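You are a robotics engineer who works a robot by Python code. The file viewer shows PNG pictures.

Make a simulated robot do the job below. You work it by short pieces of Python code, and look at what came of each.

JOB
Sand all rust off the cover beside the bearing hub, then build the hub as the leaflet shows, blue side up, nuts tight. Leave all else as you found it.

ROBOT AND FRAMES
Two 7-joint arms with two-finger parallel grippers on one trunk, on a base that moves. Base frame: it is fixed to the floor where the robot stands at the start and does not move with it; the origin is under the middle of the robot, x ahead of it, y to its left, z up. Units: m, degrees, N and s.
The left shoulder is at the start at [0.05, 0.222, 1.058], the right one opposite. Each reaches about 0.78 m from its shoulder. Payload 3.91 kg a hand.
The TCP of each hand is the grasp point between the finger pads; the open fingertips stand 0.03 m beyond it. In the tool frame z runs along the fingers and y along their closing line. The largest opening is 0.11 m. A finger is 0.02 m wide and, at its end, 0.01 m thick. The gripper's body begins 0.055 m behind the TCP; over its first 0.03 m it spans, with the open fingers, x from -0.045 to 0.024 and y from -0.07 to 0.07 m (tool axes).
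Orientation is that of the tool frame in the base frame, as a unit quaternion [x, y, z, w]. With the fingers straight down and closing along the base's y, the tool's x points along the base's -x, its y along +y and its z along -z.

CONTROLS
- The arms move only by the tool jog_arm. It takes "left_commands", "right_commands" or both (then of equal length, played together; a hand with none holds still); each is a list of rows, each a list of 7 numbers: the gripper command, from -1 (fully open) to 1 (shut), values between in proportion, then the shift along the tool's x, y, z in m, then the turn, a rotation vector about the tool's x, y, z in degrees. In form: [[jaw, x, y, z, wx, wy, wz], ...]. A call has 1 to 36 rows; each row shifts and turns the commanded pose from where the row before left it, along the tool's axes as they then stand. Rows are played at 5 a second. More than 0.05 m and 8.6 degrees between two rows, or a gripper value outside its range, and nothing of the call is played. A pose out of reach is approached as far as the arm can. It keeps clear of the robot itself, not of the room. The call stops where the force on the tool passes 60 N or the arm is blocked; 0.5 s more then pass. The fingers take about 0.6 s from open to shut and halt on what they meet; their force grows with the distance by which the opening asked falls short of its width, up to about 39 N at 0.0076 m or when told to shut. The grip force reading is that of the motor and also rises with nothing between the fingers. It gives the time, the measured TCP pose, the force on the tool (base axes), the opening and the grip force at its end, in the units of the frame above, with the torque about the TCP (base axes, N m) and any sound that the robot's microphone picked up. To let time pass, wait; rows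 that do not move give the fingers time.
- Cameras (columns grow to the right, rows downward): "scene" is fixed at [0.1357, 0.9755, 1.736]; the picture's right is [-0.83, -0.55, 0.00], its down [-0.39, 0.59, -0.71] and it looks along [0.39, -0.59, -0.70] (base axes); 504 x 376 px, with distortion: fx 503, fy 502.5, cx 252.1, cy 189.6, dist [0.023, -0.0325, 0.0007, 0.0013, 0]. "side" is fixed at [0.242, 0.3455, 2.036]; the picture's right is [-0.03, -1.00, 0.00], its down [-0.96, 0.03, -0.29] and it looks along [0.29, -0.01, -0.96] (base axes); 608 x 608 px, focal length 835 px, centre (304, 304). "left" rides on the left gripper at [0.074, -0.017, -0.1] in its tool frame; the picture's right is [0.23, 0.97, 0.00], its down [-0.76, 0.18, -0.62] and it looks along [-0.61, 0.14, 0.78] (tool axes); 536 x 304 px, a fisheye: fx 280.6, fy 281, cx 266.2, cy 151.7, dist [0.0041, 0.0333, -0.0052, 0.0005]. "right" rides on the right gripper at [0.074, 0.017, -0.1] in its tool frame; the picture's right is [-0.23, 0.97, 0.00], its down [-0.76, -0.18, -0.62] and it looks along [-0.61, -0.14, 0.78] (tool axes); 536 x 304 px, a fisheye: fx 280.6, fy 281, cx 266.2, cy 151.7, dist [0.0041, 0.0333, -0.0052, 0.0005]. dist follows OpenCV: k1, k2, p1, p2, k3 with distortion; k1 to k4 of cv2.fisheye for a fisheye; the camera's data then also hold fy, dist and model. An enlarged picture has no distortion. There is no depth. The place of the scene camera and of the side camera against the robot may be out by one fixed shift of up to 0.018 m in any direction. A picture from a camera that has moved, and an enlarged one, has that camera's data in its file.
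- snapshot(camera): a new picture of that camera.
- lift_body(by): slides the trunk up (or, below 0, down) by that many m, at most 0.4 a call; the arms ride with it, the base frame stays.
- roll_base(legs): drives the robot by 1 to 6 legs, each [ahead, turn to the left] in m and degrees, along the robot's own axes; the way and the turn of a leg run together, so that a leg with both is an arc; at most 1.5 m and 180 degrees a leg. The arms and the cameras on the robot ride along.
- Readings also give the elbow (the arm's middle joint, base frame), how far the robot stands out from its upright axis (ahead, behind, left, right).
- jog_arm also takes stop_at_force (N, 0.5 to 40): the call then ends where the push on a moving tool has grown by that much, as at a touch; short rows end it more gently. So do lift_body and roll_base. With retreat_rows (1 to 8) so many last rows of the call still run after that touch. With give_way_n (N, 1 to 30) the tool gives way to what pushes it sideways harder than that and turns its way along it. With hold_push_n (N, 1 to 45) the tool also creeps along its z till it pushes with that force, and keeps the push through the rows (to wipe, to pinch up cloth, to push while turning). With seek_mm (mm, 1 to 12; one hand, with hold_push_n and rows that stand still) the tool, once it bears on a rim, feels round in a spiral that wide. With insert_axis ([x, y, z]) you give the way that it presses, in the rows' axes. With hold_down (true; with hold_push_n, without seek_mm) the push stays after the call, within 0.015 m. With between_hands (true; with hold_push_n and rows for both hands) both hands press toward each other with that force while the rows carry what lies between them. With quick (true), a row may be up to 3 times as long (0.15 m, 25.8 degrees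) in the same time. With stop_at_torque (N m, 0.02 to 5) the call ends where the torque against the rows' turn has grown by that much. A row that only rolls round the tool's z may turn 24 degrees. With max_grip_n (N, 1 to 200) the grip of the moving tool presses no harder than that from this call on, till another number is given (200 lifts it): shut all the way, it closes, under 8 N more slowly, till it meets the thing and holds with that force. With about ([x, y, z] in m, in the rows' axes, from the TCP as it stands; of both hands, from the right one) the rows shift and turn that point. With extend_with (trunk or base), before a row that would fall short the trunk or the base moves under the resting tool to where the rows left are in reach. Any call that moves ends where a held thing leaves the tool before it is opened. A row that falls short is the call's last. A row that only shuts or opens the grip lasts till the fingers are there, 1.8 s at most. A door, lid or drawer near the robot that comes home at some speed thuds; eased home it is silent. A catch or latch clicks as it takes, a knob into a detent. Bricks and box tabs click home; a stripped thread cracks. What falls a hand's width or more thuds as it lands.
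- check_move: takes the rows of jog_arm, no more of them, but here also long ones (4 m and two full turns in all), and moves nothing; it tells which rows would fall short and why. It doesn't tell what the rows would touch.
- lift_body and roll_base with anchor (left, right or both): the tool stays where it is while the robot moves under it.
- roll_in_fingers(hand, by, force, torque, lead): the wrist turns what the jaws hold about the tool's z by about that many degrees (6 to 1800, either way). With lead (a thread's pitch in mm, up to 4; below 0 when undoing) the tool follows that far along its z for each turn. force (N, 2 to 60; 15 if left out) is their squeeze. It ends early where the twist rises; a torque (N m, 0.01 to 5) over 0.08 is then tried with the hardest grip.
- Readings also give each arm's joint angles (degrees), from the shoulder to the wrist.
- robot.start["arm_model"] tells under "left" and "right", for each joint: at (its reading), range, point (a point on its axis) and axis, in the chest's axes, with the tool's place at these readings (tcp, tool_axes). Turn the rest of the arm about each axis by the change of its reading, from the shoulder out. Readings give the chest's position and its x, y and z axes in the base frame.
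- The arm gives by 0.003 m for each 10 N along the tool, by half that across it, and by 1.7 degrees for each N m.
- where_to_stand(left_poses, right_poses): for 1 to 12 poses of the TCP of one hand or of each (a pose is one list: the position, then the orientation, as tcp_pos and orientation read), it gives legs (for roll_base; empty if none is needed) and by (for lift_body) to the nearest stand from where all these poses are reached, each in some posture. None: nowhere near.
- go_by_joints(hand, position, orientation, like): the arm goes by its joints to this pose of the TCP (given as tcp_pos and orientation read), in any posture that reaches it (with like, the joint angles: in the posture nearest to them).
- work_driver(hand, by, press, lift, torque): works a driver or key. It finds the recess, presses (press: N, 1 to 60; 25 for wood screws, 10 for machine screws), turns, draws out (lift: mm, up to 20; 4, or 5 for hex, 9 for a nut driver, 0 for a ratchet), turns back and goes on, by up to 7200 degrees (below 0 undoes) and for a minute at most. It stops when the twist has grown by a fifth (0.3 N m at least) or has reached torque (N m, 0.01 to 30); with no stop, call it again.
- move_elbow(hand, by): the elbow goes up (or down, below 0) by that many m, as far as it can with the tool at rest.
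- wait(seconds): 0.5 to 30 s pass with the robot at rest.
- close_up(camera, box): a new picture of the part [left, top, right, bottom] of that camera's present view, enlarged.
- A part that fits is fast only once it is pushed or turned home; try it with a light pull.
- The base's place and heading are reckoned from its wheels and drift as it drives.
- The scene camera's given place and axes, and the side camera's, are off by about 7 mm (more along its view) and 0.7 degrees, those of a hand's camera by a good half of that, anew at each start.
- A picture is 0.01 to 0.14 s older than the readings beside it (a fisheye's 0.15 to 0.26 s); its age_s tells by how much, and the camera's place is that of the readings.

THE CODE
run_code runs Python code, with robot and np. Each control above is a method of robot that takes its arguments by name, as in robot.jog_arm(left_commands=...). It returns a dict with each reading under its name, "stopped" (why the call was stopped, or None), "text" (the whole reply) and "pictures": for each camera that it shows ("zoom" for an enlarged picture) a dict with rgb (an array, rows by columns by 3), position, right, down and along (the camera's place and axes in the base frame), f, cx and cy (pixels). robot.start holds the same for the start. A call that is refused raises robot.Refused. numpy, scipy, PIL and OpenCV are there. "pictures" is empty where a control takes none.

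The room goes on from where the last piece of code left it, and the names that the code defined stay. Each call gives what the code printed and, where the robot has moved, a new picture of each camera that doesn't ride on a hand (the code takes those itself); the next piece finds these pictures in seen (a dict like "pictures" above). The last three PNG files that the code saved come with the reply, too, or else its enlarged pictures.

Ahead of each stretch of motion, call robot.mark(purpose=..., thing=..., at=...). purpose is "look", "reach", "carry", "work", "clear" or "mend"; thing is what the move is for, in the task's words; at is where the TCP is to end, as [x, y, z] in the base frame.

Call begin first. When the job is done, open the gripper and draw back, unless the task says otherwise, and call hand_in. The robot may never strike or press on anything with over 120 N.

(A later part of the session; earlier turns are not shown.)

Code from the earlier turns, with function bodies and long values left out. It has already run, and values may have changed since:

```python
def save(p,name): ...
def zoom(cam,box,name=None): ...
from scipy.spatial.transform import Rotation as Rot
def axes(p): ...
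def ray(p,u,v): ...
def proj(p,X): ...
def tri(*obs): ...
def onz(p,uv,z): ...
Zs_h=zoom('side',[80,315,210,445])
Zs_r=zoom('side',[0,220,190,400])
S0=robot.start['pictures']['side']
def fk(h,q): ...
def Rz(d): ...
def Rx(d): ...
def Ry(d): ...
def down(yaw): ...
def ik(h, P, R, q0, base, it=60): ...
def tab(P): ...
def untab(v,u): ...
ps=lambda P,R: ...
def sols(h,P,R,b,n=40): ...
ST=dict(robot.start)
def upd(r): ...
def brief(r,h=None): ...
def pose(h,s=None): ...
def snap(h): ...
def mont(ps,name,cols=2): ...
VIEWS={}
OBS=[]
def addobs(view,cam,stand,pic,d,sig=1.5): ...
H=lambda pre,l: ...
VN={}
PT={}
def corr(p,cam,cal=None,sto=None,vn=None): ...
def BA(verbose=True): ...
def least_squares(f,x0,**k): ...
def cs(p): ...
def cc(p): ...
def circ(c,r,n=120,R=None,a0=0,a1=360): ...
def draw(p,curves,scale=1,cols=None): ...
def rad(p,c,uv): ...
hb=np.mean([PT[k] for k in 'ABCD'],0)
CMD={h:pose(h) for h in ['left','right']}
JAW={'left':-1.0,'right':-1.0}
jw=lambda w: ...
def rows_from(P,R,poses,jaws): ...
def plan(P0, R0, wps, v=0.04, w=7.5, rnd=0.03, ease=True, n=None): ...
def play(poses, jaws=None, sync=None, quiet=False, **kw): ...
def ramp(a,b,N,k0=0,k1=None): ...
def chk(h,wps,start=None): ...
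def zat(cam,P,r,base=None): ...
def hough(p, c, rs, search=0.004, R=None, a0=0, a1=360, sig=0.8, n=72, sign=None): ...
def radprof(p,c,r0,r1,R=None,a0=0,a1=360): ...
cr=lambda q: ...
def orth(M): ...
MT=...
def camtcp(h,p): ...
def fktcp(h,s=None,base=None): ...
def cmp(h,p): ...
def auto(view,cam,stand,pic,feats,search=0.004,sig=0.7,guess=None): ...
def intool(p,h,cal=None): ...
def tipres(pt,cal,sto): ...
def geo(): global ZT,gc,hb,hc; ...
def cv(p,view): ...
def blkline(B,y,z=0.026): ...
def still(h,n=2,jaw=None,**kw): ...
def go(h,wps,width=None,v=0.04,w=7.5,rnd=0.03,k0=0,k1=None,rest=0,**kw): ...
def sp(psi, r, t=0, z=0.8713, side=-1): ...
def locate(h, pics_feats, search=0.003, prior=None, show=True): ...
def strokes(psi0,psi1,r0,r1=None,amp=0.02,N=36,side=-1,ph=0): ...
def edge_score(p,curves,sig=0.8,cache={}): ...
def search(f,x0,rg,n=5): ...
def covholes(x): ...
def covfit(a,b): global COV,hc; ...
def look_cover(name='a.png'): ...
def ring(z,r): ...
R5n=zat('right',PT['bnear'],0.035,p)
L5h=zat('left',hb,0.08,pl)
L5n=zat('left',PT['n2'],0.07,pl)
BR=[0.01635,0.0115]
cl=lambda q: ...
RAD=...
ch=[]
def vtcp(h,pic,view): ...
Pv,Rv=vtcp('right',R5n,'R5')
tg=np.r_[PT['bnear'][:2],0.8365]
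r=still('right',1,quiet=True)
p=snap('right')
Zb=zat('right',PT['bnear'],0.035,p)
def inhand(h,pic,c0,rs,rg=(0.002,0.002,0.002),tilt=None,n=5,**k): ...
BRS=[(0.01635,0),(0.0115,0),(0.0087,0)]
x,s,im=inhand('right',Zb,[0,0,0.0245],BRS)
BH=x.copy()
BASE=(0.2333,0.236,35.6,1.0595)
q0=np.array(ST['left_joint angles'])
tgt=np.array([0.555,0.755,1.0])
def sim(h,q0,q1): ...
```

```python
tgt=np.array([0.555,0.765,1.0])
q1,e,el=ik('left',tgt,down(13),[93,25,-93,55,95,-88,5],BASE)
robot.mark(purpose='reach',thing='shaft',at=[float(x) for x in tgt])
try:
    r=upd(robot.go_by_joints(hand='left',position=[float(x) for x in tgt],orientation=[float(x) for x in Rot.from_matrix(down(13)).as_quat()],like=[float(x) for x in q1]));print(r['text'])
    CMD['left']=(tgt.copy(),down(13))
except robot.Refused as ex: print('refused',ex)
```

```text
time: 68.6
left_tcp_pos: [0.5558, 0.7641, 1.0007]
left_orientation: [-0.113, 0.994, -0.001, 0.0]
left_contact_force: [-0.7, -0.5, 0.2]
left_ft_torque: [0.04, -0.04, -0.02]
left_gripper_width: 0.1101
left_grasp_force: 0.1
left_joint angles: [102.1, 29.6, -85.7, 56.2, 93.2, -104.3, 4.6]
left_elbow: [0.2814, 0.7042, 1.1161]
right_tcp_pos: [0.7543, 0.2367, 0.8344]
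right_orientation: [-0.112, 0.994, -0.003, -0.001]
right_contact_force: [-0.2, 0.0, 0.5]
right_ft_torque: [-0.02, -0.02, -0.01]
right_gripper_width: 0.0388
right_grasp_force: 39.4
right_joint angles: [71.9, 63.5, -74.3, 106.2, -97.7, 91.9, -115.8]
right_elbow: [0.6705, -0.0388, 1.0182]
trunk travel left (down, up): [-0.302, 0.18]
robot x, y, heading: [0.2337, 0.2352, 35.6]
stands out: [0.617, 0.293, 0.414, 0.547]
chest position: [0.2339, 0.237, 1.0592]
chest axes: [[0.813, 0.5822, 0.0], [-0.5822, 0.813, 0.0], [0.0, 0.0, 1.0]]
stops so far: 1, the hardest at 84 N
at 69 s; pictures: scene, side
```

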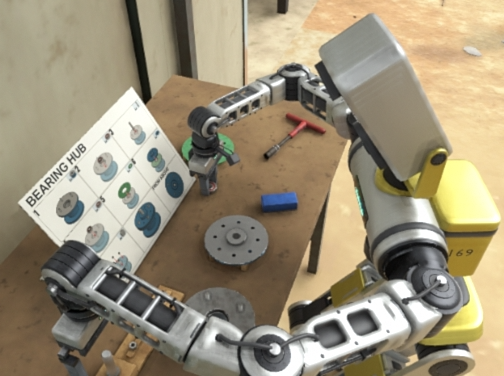

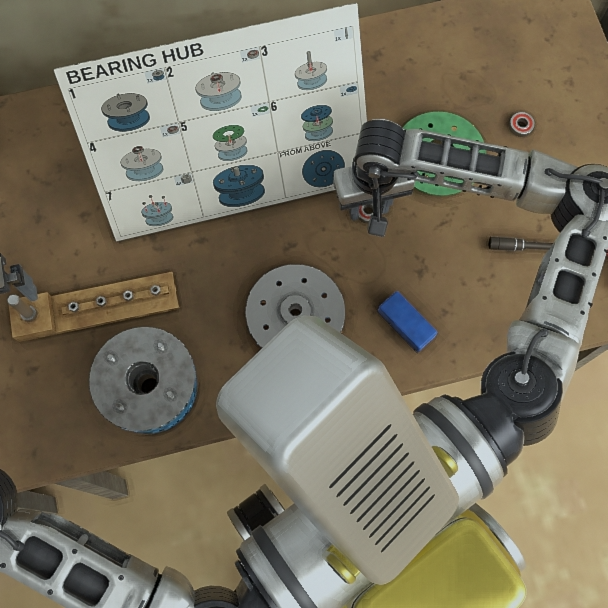

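```python
robot.mark(purpose='carry',thing='first bearing',at=[float(hb[0]),float(hb[1]),0.901])
P0=CMD['right'][0]
wps=[(P0+[-0.004,0,0.04],down(13)),([0.64,0.35,0.94],down(13)),([0.50,0.545,0.955],down(13)),([hb[0],hb[1],0.94],down(13))]
r=go('right',wps,v=0.045,rnd=0.03,rest=3)
p=snap('right');cmp('right',p);pl=snap('left');cmp('left',pl)
R6=zat('right',hb,0.085,p);R6b=zat('right',hb+[0,0,0.015],0.045,p)
def hubc(h=None):
    h=hb if h is None else h;d=h-hb
    return [circ(PT[k]+d,0.0036,12) for k in 'ABCD']+[circ(h,0.0241,40),circ(h,0.0752,80),circ(h-[0,0,0.007],0.022,40)]
mont([draw(cr(R6),hubc()),draw(cr(R6b),hubc()),pl,zat('scene',hb,0.09)],'a.png')
```

```text
right at [0.4737 0.5753 0.9388] err mm [ 1.   1.2 -1.2] deg [ 0.2   0.25 -0.14] F [-0.1, -0.1, -0.9] T [0.02, 0.02, -0.01] w 0.0388 39.3 q [94.6, -11.0, -82.2, 71.6, -87.7, 97.7, -74.2]
{'left_mean force': [-0.21, 0.19, 0.28], 'right_mean force': [0.16, 0.24, -0.71], "right joints allow a turn about the tool's z of": [250.0, -90.0], 'stops so far': '1, the hardest at 84 N'}
right cam [-1.61  1.03  0.06 -0.07  0.08  0.09] fk [-68.22 -49.34  -4.77  -0.04   0.03   0.03] cmd [-0.96 -1.22  1.2  -0.2  -0.25  0.14]
left cam [-1.68 -0.01 -1.27  0.08  0.05 -0.1 ] fk [-67.07 -48.54  -5.28   0.03  -0.07   0.05] cmd [-0.8   0.8  -0.6   0.21  0.14  0.14]
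at 72 s; pictures: scene, side, a.png
```

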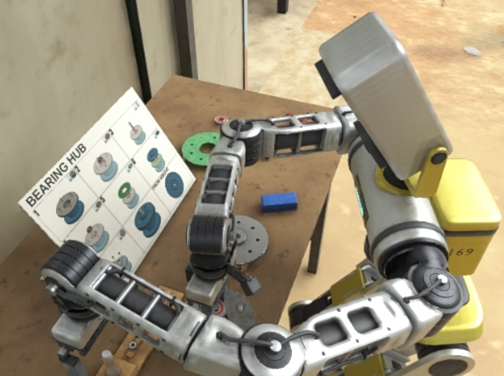

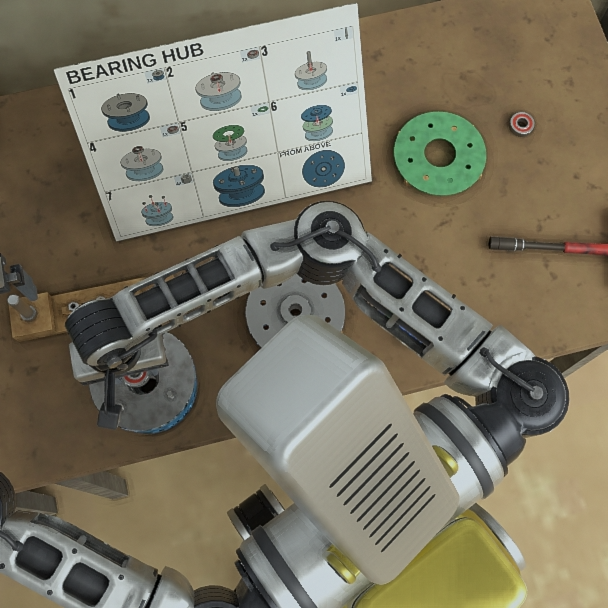

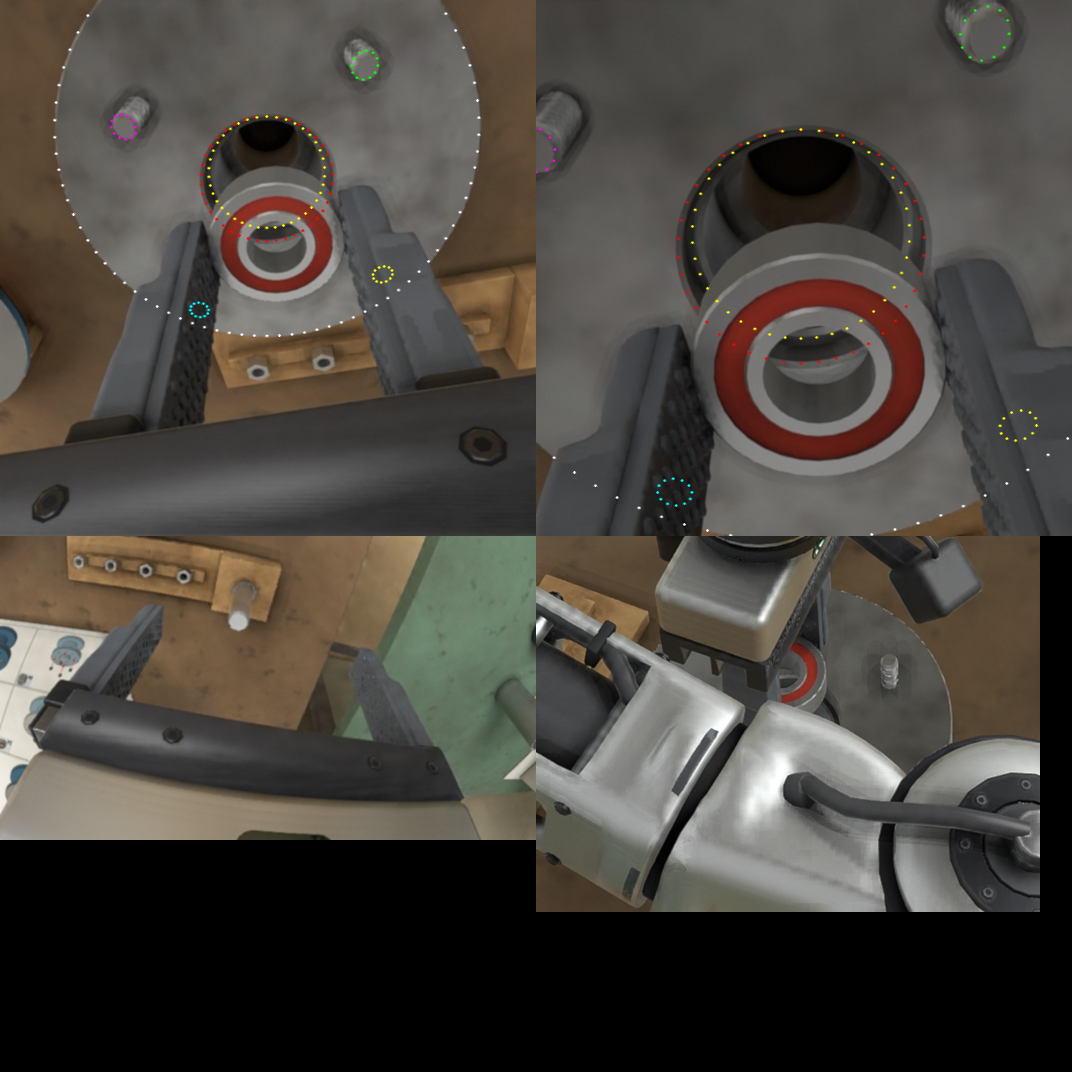

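```python
print(radprof(cs(Zs_h),hb,0.07,0.079,a0=-10,a1=130),radprof(cs(Zs_h),hb,0.022,0.027))
def rfuse(h,p):
    return Rot.from_matrix([pose(h)[1],camtcp(h,p)[1],fktcp(h)[1]]).mean().as_matrix()
def campose(h,pic,P,R):
    q=dict(pic);q['position']=P+R@MT[h][0];q['right'],q['down'],q['along']=(R@MT[h][1]).T;return corr(q,h)
def tcpfit(h,pics,curves,P0=None,rg=0.003,n=7):
    R=rfuse(h,pics[0]);P0=CMD[h][0] if P0 is None else P0
    f=lambda x:sum(edge_score(campose(h,pic,P0+x,R),curves) for pic in pics)
    x,s=search(f,[0,0,0],[rg]*3,n)
    print('tcp - cmd mm',np.round((P0+x-CMD[h][0])*1000,2),'score',round(s,2),'rot - cmd',np.round(np.degrees(Rot.from_matrix(R@CMD[h][1].T).as_rotvec()),2))
    return P0+x,R,[draw(campose(h,pic,P0+x,R),curves) for pic in pics]
RH=0.0752
Pv,Rv,ims=tcpfit('right',[R6,R6b],[circ(hb,RH,120),circ(hb,0.0245,80,a0=80,a1=300)]+[circ(PT[k],0.0036,16) for k in 'CD'])
x,s,im=inhand('right',R6b,BH,BRS,rg=(0.001,)*3,tilt=2);print(x,s)
print('bearing top centre - hub',(Pv+Rv@x[:3]-hb)*1000)
mont(ims+[im],'a.png',3)
```

```text
[(np.float64(75.1), np.float64(12.4))] [(np.float64(22.2), np.float64(3.9)), (np.float64(23.9), np.float64(13.5)), (np.float64(24.7), np.float64(4.9))]
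tcp - cmd mm [-0.72  2.24 -1.69] score 4.89 rot - cmd [ 0.16  0.29 -0.1 ]
[-0.0008 -0.0001  0.0243 -0.4145 -0.7409] 5.471592844182154
bearing top centre - hub [-0.0818  2.334  44.5225]
at 72 s; pictures: a.png
```

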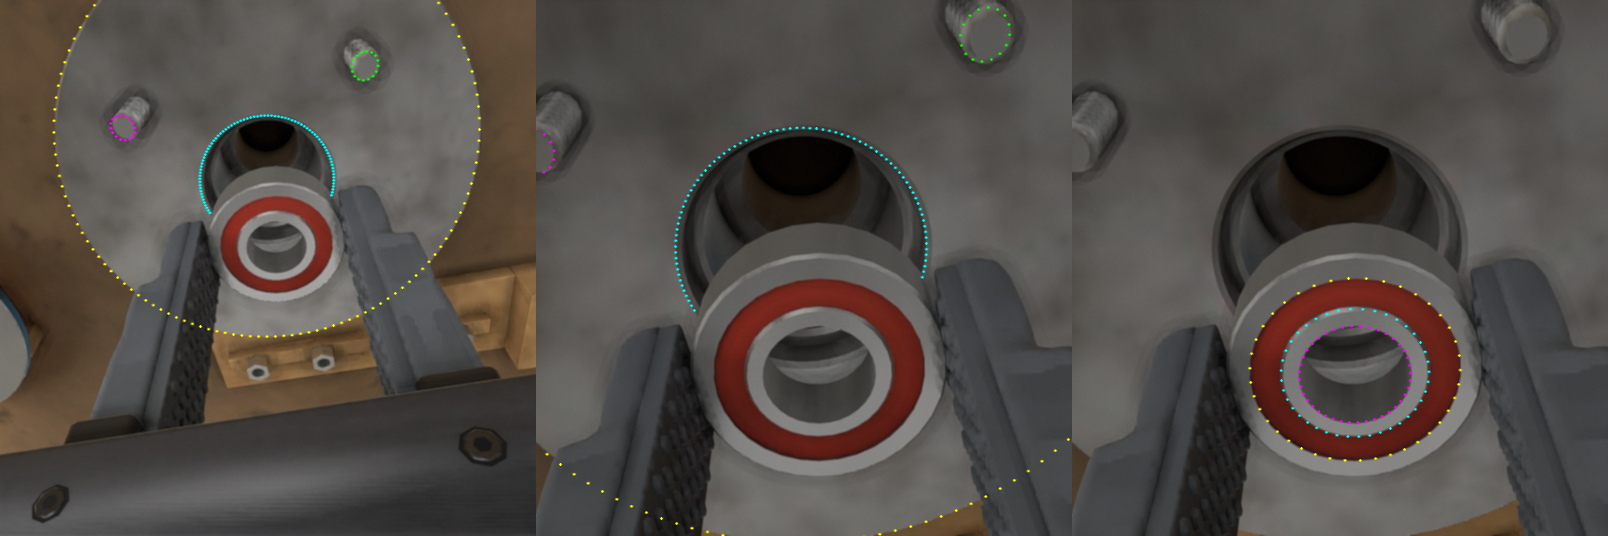

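```python
BH=np.array([-0.0006,-0.0001,0.024])
Rc=CMD['right'][1];CMD['right']=(Pv,Rc)
tg=np.r_[(hb-Rv@BH)[:2],0.9012]
robot.mark(purpose='carry',thing='first bearing',at=[float(v) for v in tg])
ps_=plan(*CMD['right'],[(tg+[0,0,0.02],Rc),(tg,Rc)],0.012,rnd=0.005)
r=play({'right':ps_+[ps_[-1]]*3},stop_at_force=4)
p=snap('right');cmp('right',p)
R7=zat('right',hb,0.085,p);R7b=zat('right',hb,0.04,p)
HC=lambda:[circ(hb,RH,120),circ(hb,0.025,60,a0=120,a1=260)]+[circ(PT[k],0.0036,16) for k in 'CD']
Pv,Rv,ims=tcpfit('right',[R7,R7b],HC())
x,s,im=inhand('right',R7b,BH,BRS,rg=(0.001,)*3);print(x,s)
print('bearing top centre - hub',(Pv+Rv@x[:3]-hb)*1000)
mont(ims+[zat('side',hb,0.05)],'a.png',3)
```

```text
right at [0.4727 0.5742 0.9029] err mm [0.4 0.2 1.7] deg [ 0.2   0.25 -0.14] F [0.0, 0.2, -1.0] T [0.01, 0.02, -0.03] w 0.0388 39.2 q [91.1, -9.9, -85.2, 73.9, -90.1, 94.4, -73.4]
{'left_mean force': [-0.16, 0.25, 0.16], 'right_mean force': [0.26, 0.31, -0.91], "right joints allow a turn about the tool's z of": [240.0, -90.0], 'stops so far': '1, the hardest at 84 N'}
right cam [ 1.76 -1.77  1.61 -0.11  0.05 -0.01] fk [-66.51 -51.01  -4.5    0.02   0.03  -0.  ] cmd [-0.44 -0.23 -1.7  -0.2  -0.25  0.14]
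tcp - cmd mm [ 0.24 -1.51  1.7 ] score 4.33 rot - cmd [ 0.17  0.28 -0.15]
[-0.0006 -0.0001  0.0239] 6.040435075518937
bearing top centre - hub [ 0.2116 -1.4673  9.4966]
at 74 s; pictures: scene, side, a.png
```

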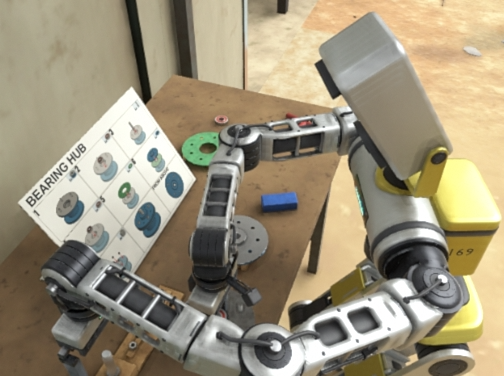

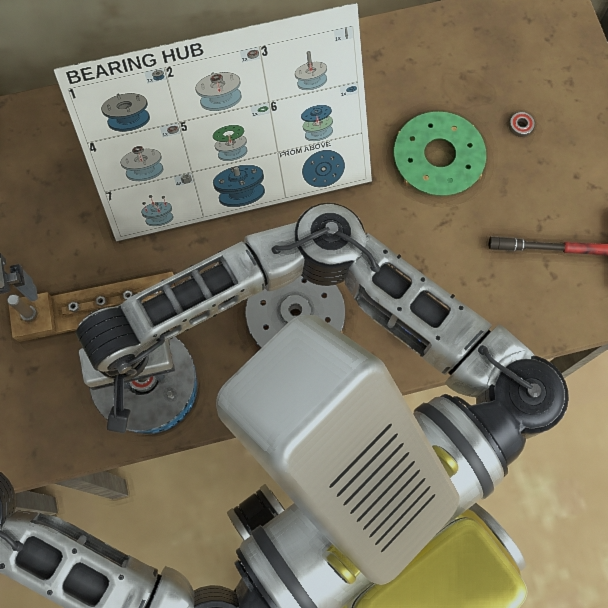

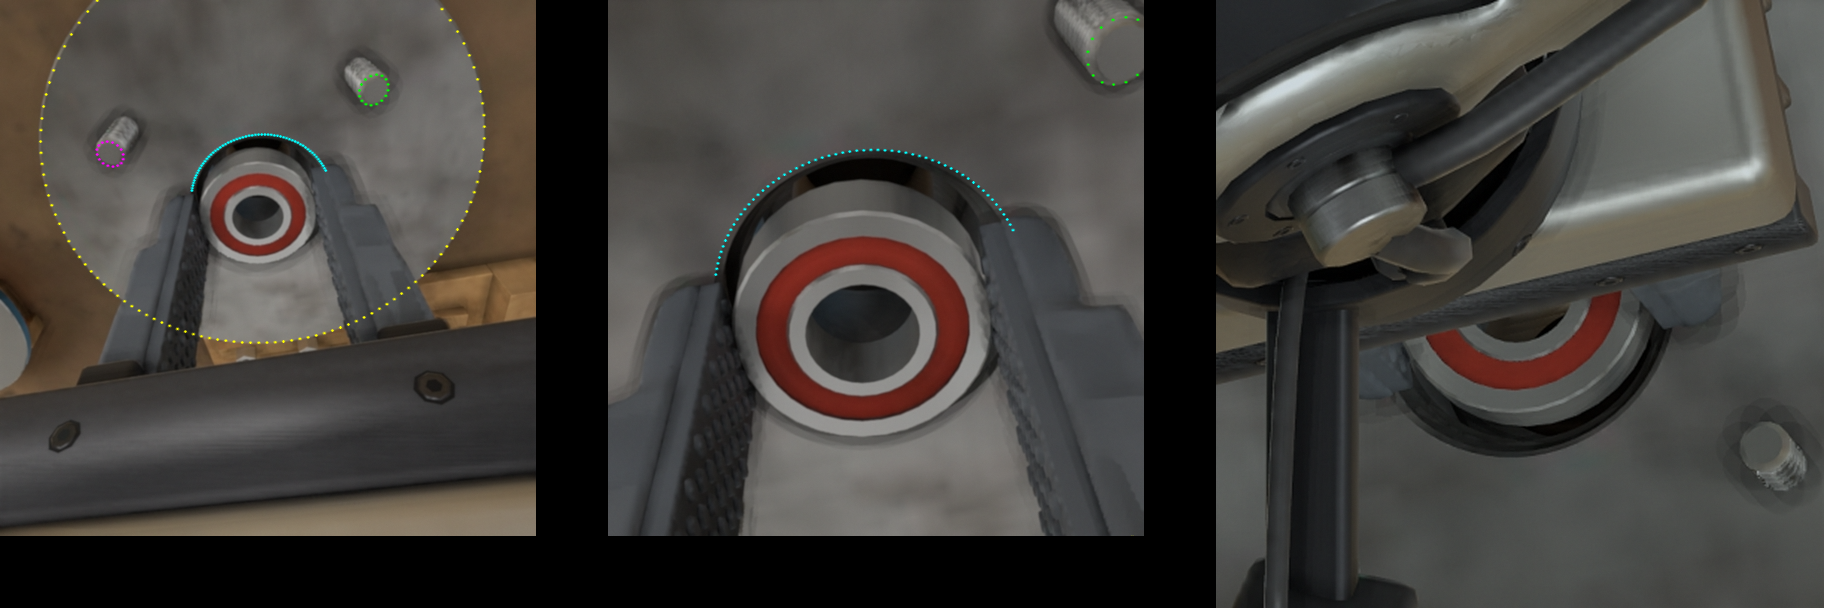

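```python
Zs=zat('side',hb,0.04);c_,s=hough(cs(Zs),Pv+Rv@BH,[0.01635,0.0115],0.003,a0=120,a1=250);print('side cam: bearing - hub',(c_-hb)*1000)
CMD['right']=(Pv,Rc)
tg=np.r_[(hb-Rv@BH)[:2],0.9003]
r=play({'right':plan(*CMD['right'],[(tg,Rc)],0.002,ease=False)+[(tg,Rc)]*3},stop_at_force=3)
p=snap('right');R7=zat('right',hb,0.085,p);R7b=zat('right',hb,0.04,p)
Pv,Rv,ims=tcpfit('right',[R7,R7b],HC(),rg=0.002,n=5)
print('bearing top centre - hub',(Pv+Rv@BH-hb)*1000)
Zs=zat('side',hb,0.04);c_,s=hough(cs(Zs),Pv+Rv@BH,[0.01635,0.0115],0.003,a0=120,a1=250);print('side cam: bearing - hub',(c_-hb)*1000)
mont(ims+[Zs],'a.png',3)
```

```text
side cam: bearing - hub [ 0.3745 -1.3913  9.3799]
right at [0.4742 0.5735 0.9018] err mm [ 1.9 -0.5  1.5] deg [ 0.2   0.25 -0.14] F [0.3, 0.2, -0.5] T [-0.02, -0.03, 0.03] w 0.0388 39.1 q [91.1, -10.1, -85.3, 73.5, -90.1, 94.4, -73.6]
{"right joints allow a turn about the tool's z of": [240.0, -90.0], 'stops so far': '1, the hardest at 84 N', 'stopped in row 2 (right hand)': "the force on the tool changed by as much as was asked; the commanded pose now lies on the row's line, as far along as the tool got"}
STOPPED stopped in row 2 (right hand): the force on the tool changed by as much as was asked; the commanded pose now lies on the row's line, as far along as the tool got
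tcp - cmd mm [-1.26  0.15  0.46] score 4.2 rot - cmd [-0.06 -0.04  0.  ]
bearing top centre - hub [ 0.7116 -0.3317  8.74  ]
side cam: bearing - hub [ 0.8236 -0.2304  8.74  ]
at 75 s; pictures: scene, side, a.png
```

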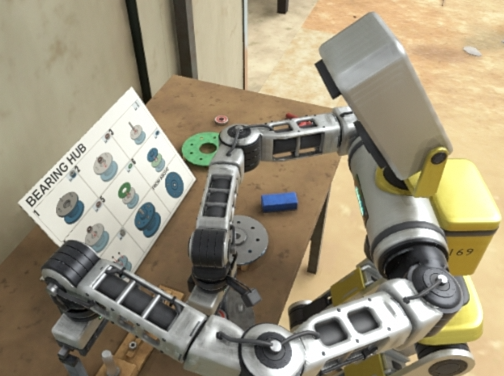

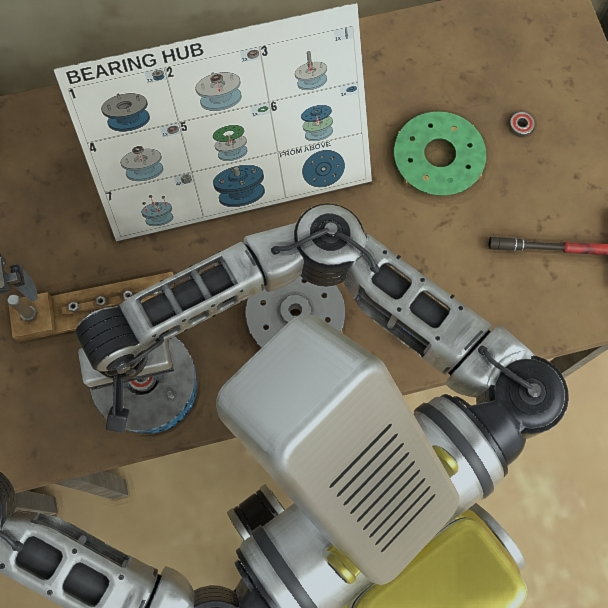

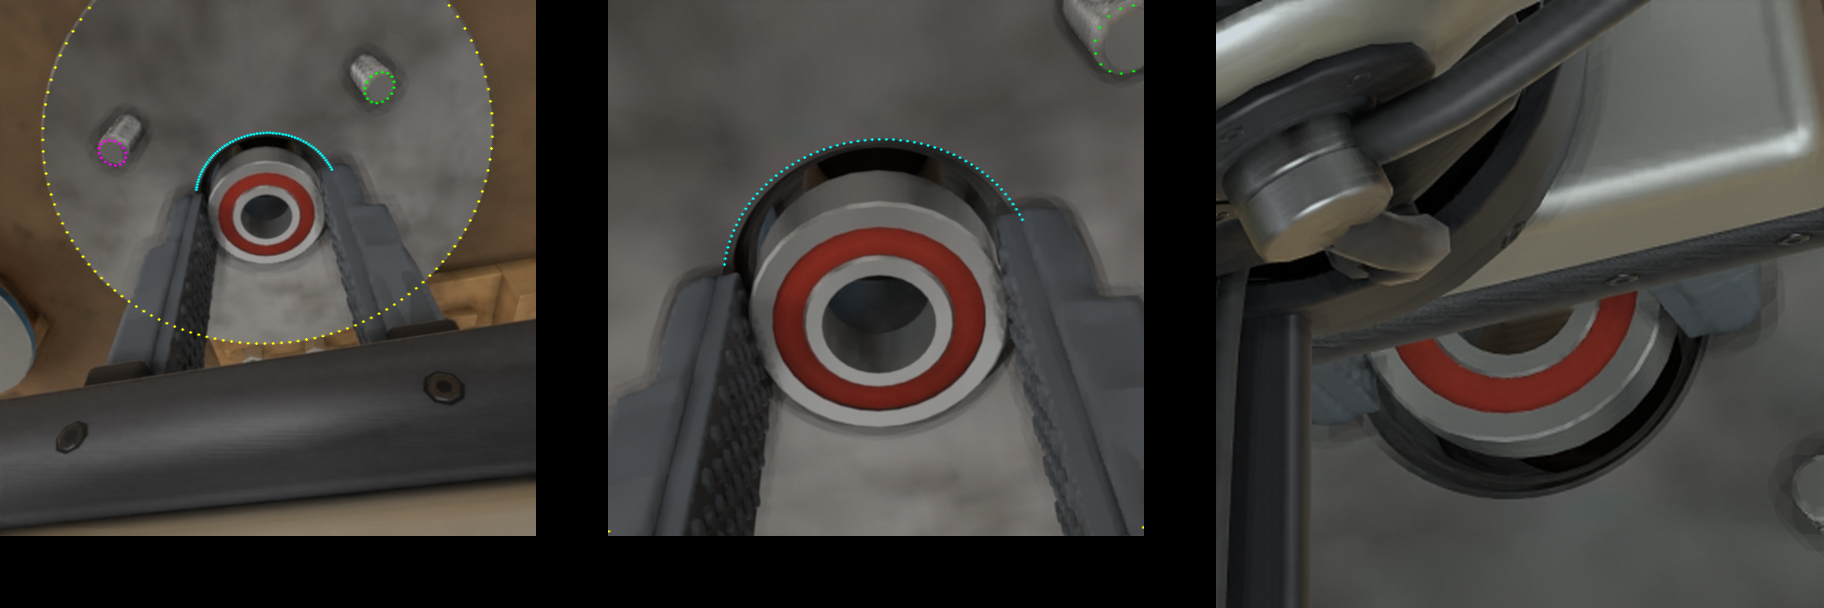

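```python
CMD['right']=(Pv,Rc)
tg=Pv+[-0.0007,0.0003,0.0002]
r=play({'right':[(tg,Rc)]*6},{'right':[1,1,1,jw(0.048),jw(0.048),jw(0.048)]})
p=snap('right');R7b=zat('right',hb-[0,0,0.01],0.045,p);Zs=zat('side',hb,0.04)
mont([R7b,Zs],'a.png')
```

```text
right at [0.4722 0.5741 0.9023] err mm [-0.   0.2 -0.2] deg [ 0.2   0.25 -0.14] F [0.1, -0.1, 0.2] T [0.0, -0.03, 0.03] w 0.048 0.0 q [91.1, -10.3, -85.3, 73.5, -90.2, 94.3, -73.5]
{'left_mean force': [0.07, 0.2, -0.07], 'right_mean force': [0.31, 0.35, 0.29], "right joints allow a turn about the tool's z of": [240.0, -90.0], 'stops so far': '1, the hardest at 84 N'}
at 77 s; pictures: scene, side, a.png
```

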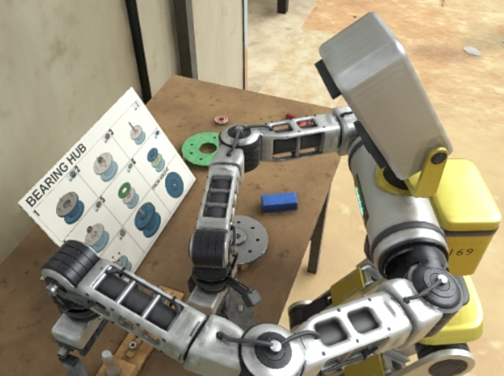

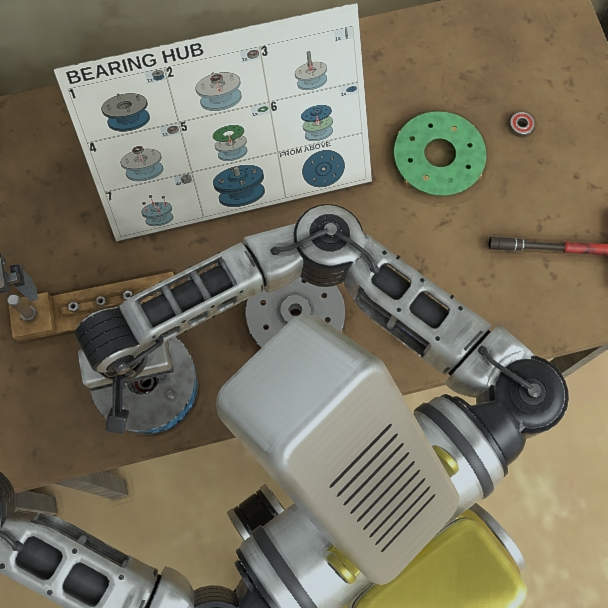

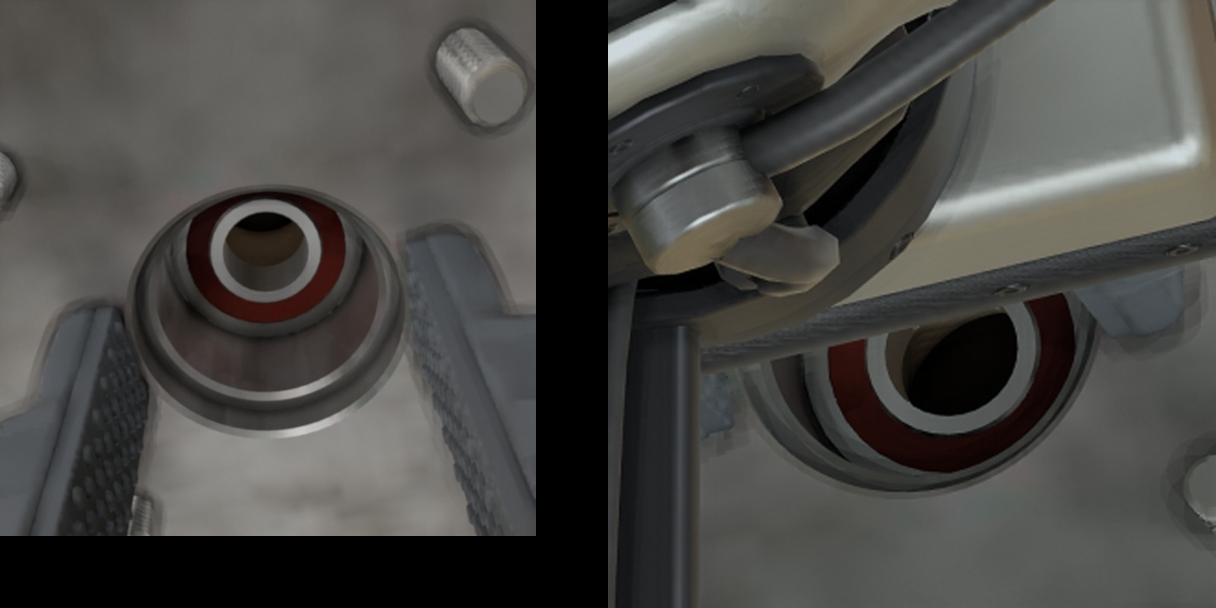

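```python
R7=zat('right',hb,0.085,p)
Pv,Rv,ims=tcpfit('right',[R7,R7b],HC(),rg=0.002,n=5)
q=campose('right',R7b,Pv,Rv)
def fitbear(qs,z0,zr=0.012):
    f=lambda x:sum(edge_score(q,[circ([hb[0],hb[1],x[0]],r,90) for r in(0.01635,0.0115,0.0087)]) for q in qs)
    x,s=search(f,[z0],[zr],49)
    g=lambda x:sum(edge_score(q,[circ(x[:3],r,90,Rx(x[3])@Ry(x[4])) for r in(0.01635,0.0115,0.0087)]) for q in qs)
    y,s2=search(g,[hb[0],hb[1],x[0],0,0],[0.0005,0.0005,0.001,2,2],3);print('z',x,s,'free',(y[:3]-hb)*1000,y[3:],s2);return y
y=fitbear([q,cs(Zs)],0.838)
P6,R6r,_=tcpfit('right',[R6,R6b],HC(),P0=np.array([0.472,0.5763,0.9383]),rg=0.002,n=5)
q6=campose('right',R6b,P6,R6r)
mont([draw(q,[circ(y[:3],r,40) for r in(0.01635,0.0115)]),draw(q6,[circ([hb[0],hb[1],y[2]-0.012],0.0203,60),circ([hb[0],hb[1],y[2]-0.016],0.0203,60)],2),draw(cs(Zs_h),[circ([hb[0],hb[1],y[2]-0.012],0.0203,40)])],'a.png',3)
```

```text
tcp - cmd mm [-0.55  0.03 -0.1 ] score 4.25 rot - cmd [ 0.21  0.21 -0.07]
z [0.8405] 7.9367984003046175 free [  0.5245   0.262  -30.1538] [-0.3619  0.9691] 8.843056735086911
tcp - cmd mm [-0.45  1.74 36.27] score 4.55 rot - cmd [ 0.2   0.26 -0.08]
at 77 s; pictures: none, as the robot has not moved
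```

View /workdir/runs/start0/a.png

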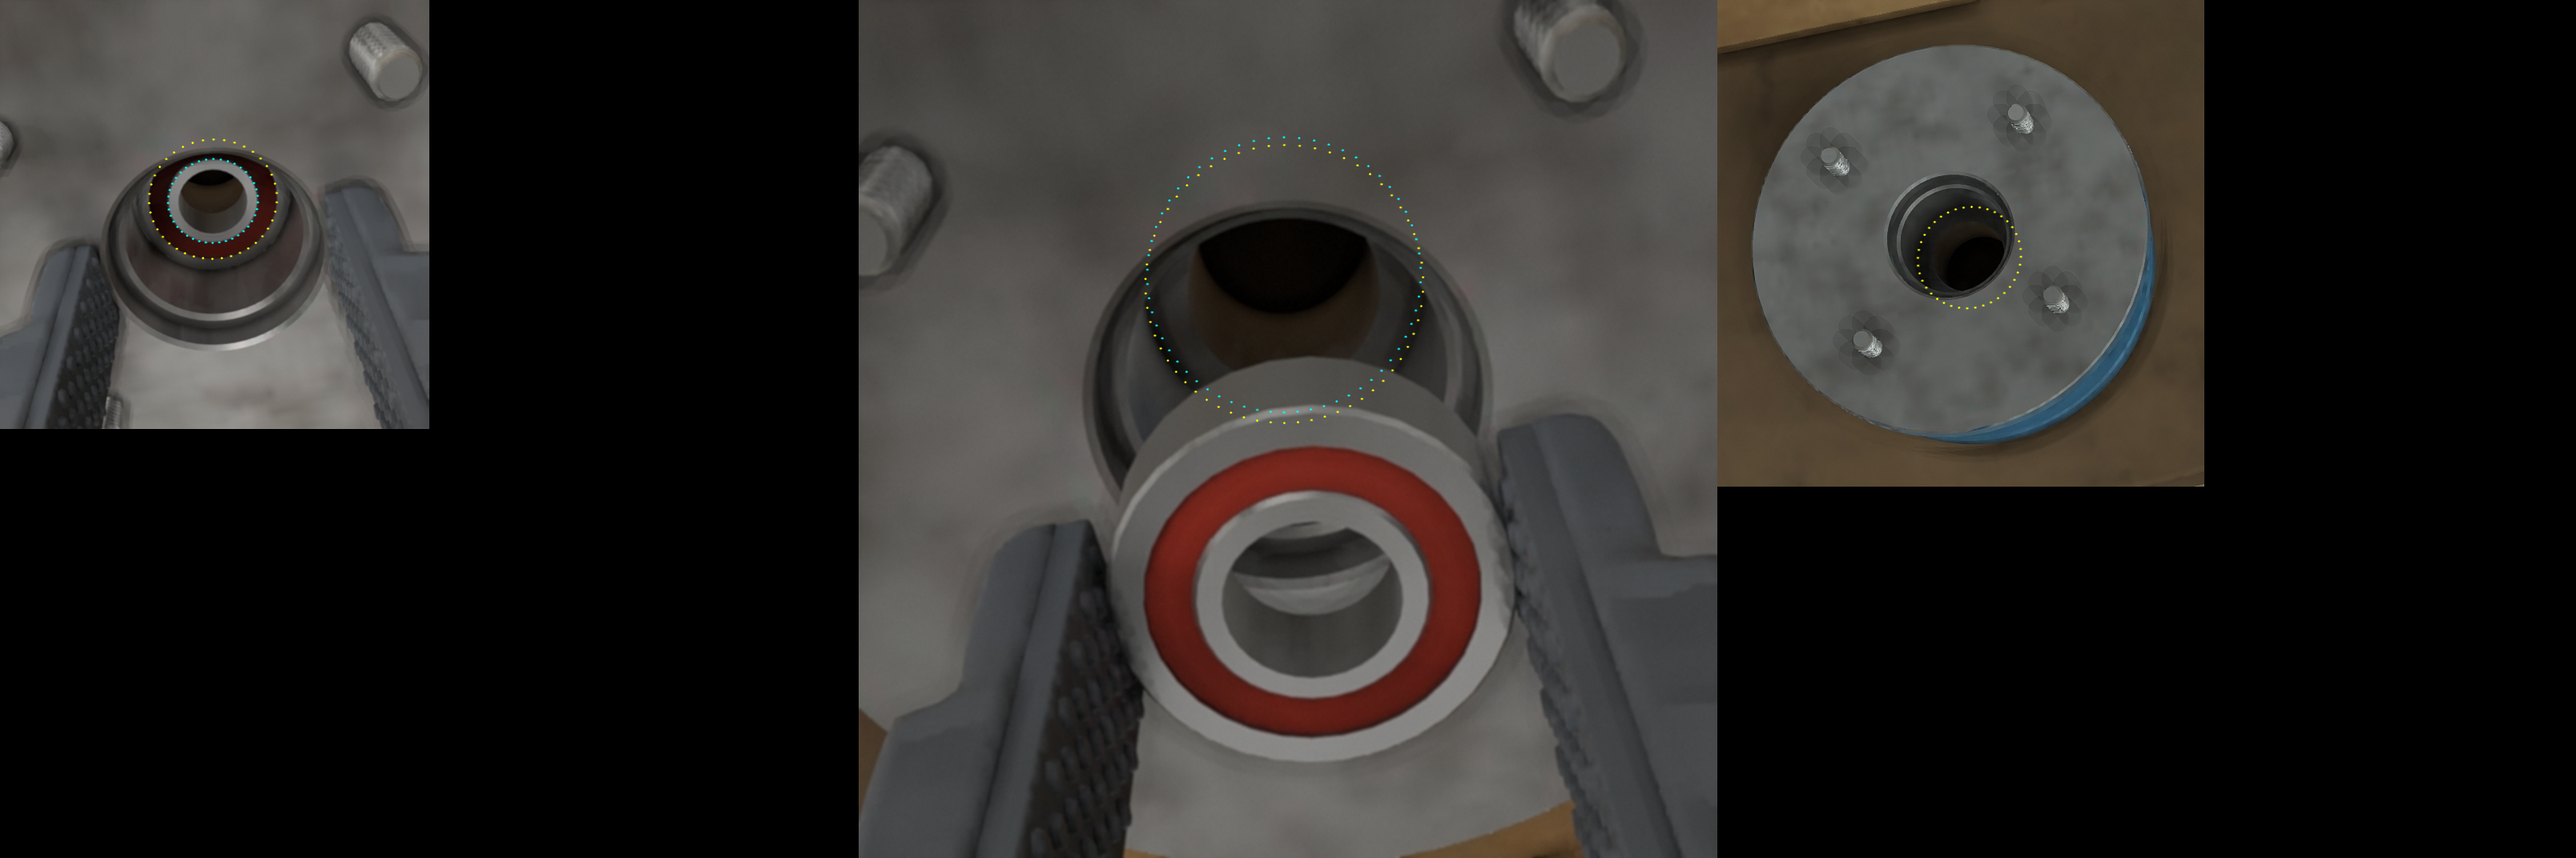

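```python
ZB1=0.840
pl=snap('left');cmp('left',pl)
L6s=zat('left',PT['shaft']-[0,0,0.03],0.04,pl);L6n=zat('left',(PT['n2']+PT['n3'])/2,0.075,pl)
im1=auto('L6','left','B',L6s,{'shaft':[0.0074]},0.003);im2=auto('L6','left','B',L6n,{'n%d'%i:[0.0041] for i in(1,2,3,4)},0.003)
BA();geo()
Zsh=zat('scene',PT['shaft']-[0,0,0.04],0.06);Zsd=zat('side',PT['shaft']-[0,0,0.04],0.05)
sh=PT['shaft']
cu=[circ(sh,0.0083,24),circ([sh[0],sh[1],0.84],0.0115,24),circ([sh[0],sh[1],0.83],0.0115,24)]
mont([draw(cv(L6s,'L6'),cu),im2,draw(cc(Zsh),cu),draw(cs(Zsd),cu)],'a.png')
```

```text
left cam [-1.68  0.   -1.36  0.08  0.05 -0.1 ] fk [-67.07 -48.54  -5.36   0.03  -0.07   0.05] cmd [-0.8   0.8  -0.7   0.21  0.14  0.14]
shaft [ 0.4 -1.2  0. ] 3.8; 
n1 [-1.3 -0.8  0. ] 5.3; n2 [-1.1 -0.9  0. ] 6.1; n3 [-0.9 -0.9  0. ] 7.5; n4 [-0.9 -1.   0. ] 8.2; 
cost 46.22595084483742 n 436 [('scene', 'boss', array([-1.6, -0.5])), ('L5', 'A', array([-2.2, -2.5])), ('L5', 'bore', array([1.7, 5.9]))]
side [ -5.5   8.7 -11.5] [-0.29  0.03 -0.96] sd [3.6 4.3 1.9] [0.19 0.16 0.1 ]
scene [ 14.1  -2.5 -10.2] [ 0.39 -0.28 -0.48] sd [2.8 2.3 2.2] [0.1  0.13 0.14]
left [ 1.2  3.1 -1.5] [-0.17  0.17 -0.23] sd [0.4 0.5 0.5] [0.15 0.12 0.1 ]
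right [-3.4 -1.   9.6] [-0.21  0.08  0.14] sd [0.3 0.4 0.4] [0.13 0.1  0.09]
{'A': array([-0.0004, -0.0025,  0.0036]), 'S': array([-0.003 , -0.0023,  0.0046])}
{'L0': array([ 0.07,  0.11,  0.08,  0.02, -0.02,  0.02]), 'R0': array([-0.09, -0.12, -0.11, -0.01,  0.01, -0.01]), 'R1': array([-0.28, -0.13,  0.4 , -0.  , -0.06,  0.02]), 'L1': array([ 0.21, -0.44,  0.1 , -0.03, -0.01, -0.03]), 'R2': array([ 0.07,  0.57,  0.18,  0.05,  0.02, -0.  ]), 'R5': array([-0.47, -0.49, -0.5 , -0.  ,  0.04, -0.  ]), 'L5': array([ 0.39, -0.04, -0.4 ,  0.  ,  0.05, -0.03]), 'L6': array([ 0.2 ,  0.56,  0.16, -0.01, -0.05,  0.07])}
A [0.4997 0.6165 0.8896] [0.7 0.6 0.7]
B [0.5161 0.5471 0.8895] [0.7 0.7 0.7]
C [0.4458 0.5309 0.8897] [0.7 0.7 0.7]
D [0.4296 0.6007 0.8896] [0.7 0.7 0.7]
bfar [ 0.9063 -0.023   0.8119] [1.3 1.2 1. ]
bnear [0.7548 0.2356 0.812 ] [0.8 0.8 0.9]
bore [0.4726 0.5735 0.8697] [0.7 0.7 0.9]
boss [0.5801 0.3537 0.8376] [0.8 0.7 0.9]
c0 [0.6306 0.3403 0.8285] [0.7 0.7 0.9]
c1 [0.6064 0.3099 0.8286] [0.8 0.7 1. ]
c2 [0.5679 0.3055 0.8286] [0.7 0.7 1. ]
c3 [0.5374 0.3298 0.8288] [0.7 0.7 1. ]
c4 [0.5331 0.3683 0.8286] [0.7 0.7 0.9]
c5 [0.5572 0.3986 0.8287] [0.7 0.7 0.9]
c6 [0.5958 0.403  0.8286] [0.7 0.6 0.9]
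c7 [0.6262 0.3789 0.8286] [0.7 0.7 0.9]
dred [ 0.6886 -0.0715  0.8098] [1.9 1.8 2.8]
dtip [0.6958 0.047  0.8111] [1.5 1.5 1.7]
g3 [0.8012 0.1044 0.818 ] [1.  1.  0.9]
h3 [0.5375 0.3258 0.8287] [0.7 0.7 0.7]
k1 [0.5881 0.2262 0.8001] [1.  0.9 1.5]
k2 [0.5211 0.1669 0.8001] [1.  1.  1.4]
n1 [0.6189 0.5683 0.8271] [0.7 0.7 0.9]
n2 [0.6104 0.6095 0.8271] [0.7 0.7 0.9]
n3 [0.6019 0.6505 0.827 ] [0.7 0.7 0.9]
n4 [0.5935 0.6916 0.8271] [0.8 0.7 0.9]
shaft [0.5805 0.755  0.9054] [0.8 0.7 1.1]
cover [0.5798 0.3538 0.8287] 0.05067774191277763 gasket [0.8503 0.1173 0.818 ] hub [0.4728 0.5738 0.8697] table 0.7996016988246799
at 77 s; pictures: a.png
```

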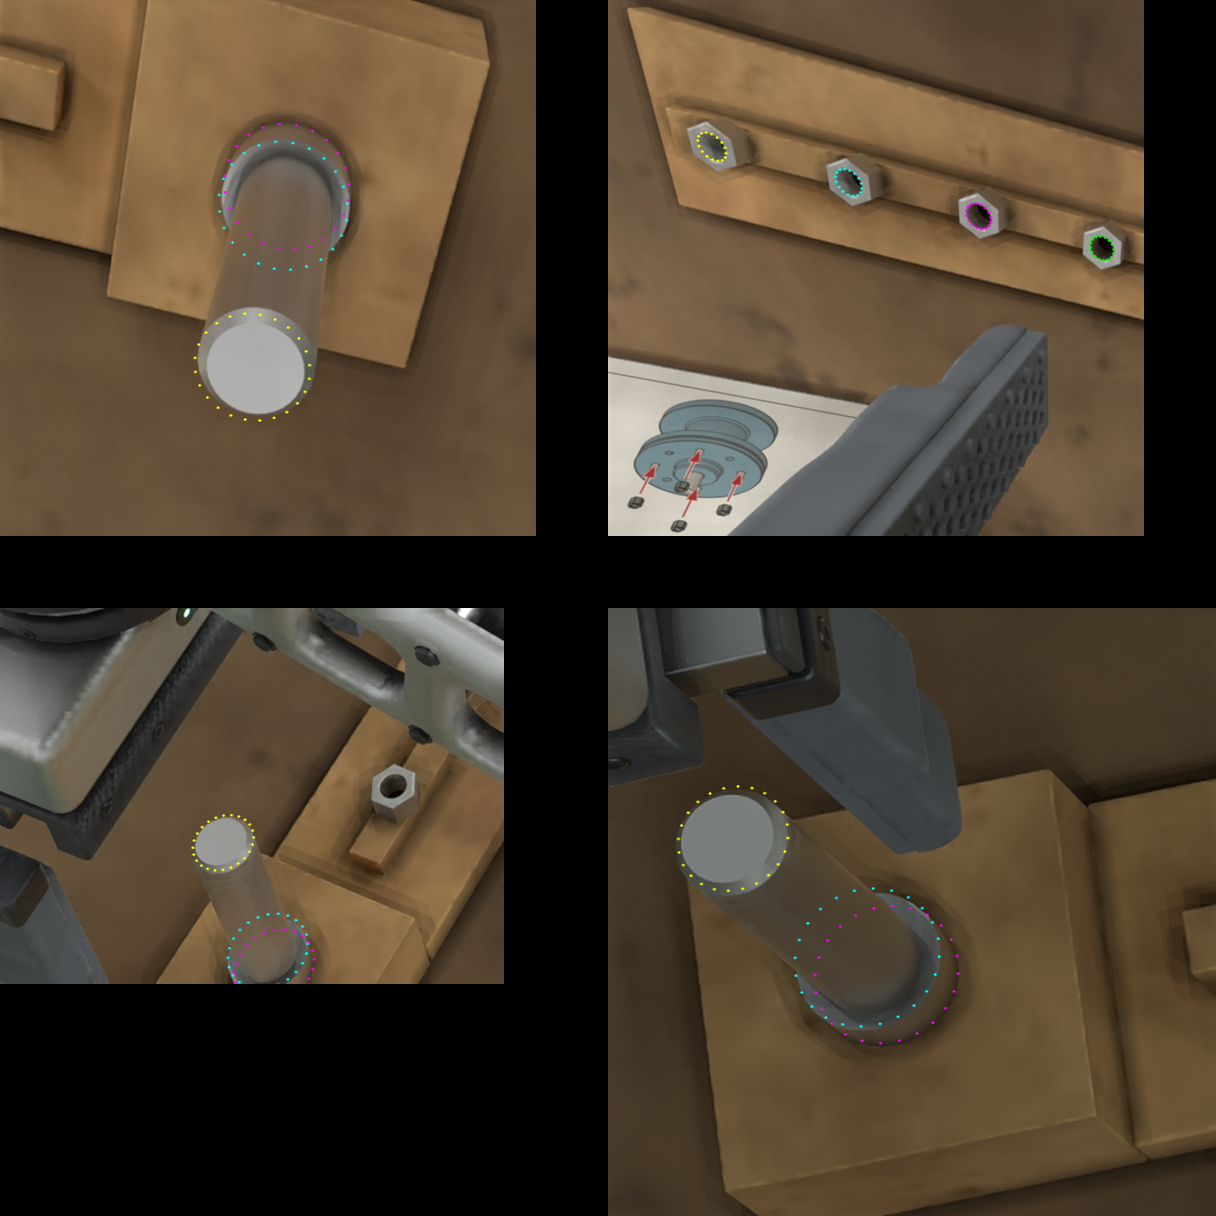

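```python
qs=[cv(L6s,'L6'),cc(Zsh),cs(Zsd)]
sh,s=search(lambda x:sum(edge_score(q,[circ(x,0.007,50)]) for q in qs),PT['shaft'],[0.0015]*3,5);print(sh,s)
Pl,Rl=vtcp('left',L6s,'L6');print((Pl-CMD['left'][0])*1000);CMD['left']=(Pl,CMD['left'][1])
CMD['right']=(Pv,CMD['right'][1])
bf=PT['bfar'];YF=-40
robot.mark(purpose='reach',thing='shaft (left hand) and second bearing (right hand)',at=[float(sh[0]),float(sh[1]),0.90])
pr_=plan(*CMD['right'],[(Pv+[0.003,-0.003,0.05],down(13)),([0.64,0.33,0.96],down(0)),([0.82,0.05,0.925],down(YF+8)),([bf[0]-0.006,bf[1]+0.005,0.885],down(YF))],0.045)
pl_=plan(*CMD['left'],[([sh[0],sh[1],0.955],down(13)),([sh[0],sh[1],0.90],down(13))],0.02,rnd=0.015,n=len(pr_)-4)
r=play({'right':pr_+[pr_[-1]]*3,'left':[CMD['left']]*4+pl_},{'right':[JAW['right']]*3+ramp(JAW['right'],jw(0.06),4),'left':ramp(-1,jw(0.036),10)})
p=snap('right');pl=snap('left');cmp('left',pl)
R8=zat('right',bf,0.035,p);L8=zat('left',sh-[0,0,0.02],0.045,pl)
mont([draw(cr(R8),[circ(bf,0.01635,30)]),draw(cl(L8),[circ(sh,0.007,30),circ([sh[0],sh[1],0.84],0.011,30)])],'a.png')
```

```text
[0.5801 0.7555 0.9066] 14.263215966952584
[-0.6232 -0.1735 -0.4449]
right at [ 0.9004 -0.0194  0.8816] err mm [ 0.1 -1.4 -3.4] deg [0.19 0.18 0.01] F [-0.2, 0.3, 0.5] T [0.03, -0.03, 0.03] w 0.0597 0.1 q [81.7, 80.9, -78.0, 68.0, -92.4, 93.0, -117.6]
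left at [0.5808 0.754  0.8997] err mm [ 0.7 -1.5 -0.3] deg [-0.33 -0.15 -0.26] F [0.4, 0.1, -0.6] T [-0.03, 0.0, 0.02] w 0.0362 0.2 q [92.2, 27.3, -88.5, 56.3, 90.6, -93.1, 6.2]
{'left_mean force': [-0.03, -0.09, 0.02], 'right_mean force': [0.43, -0.02, -0.24], "left joints allow a turn about the tool's z of": [170.0, -160.0], "right joints allow a turn about the tool's z of": [290.0, -50.0], 'stops so far': '1, the hardest at 84 N'}
left cam [0.64 0.47 0.8  0.05 0.1  0.03] fk [-66.04 -48.85  -5.09  -0.02   0.03   0.01] cmd [-0.74  1.46  0.3   0.33  0.15  0.26]
at 81 s; pictures: scene, side, a.png
```

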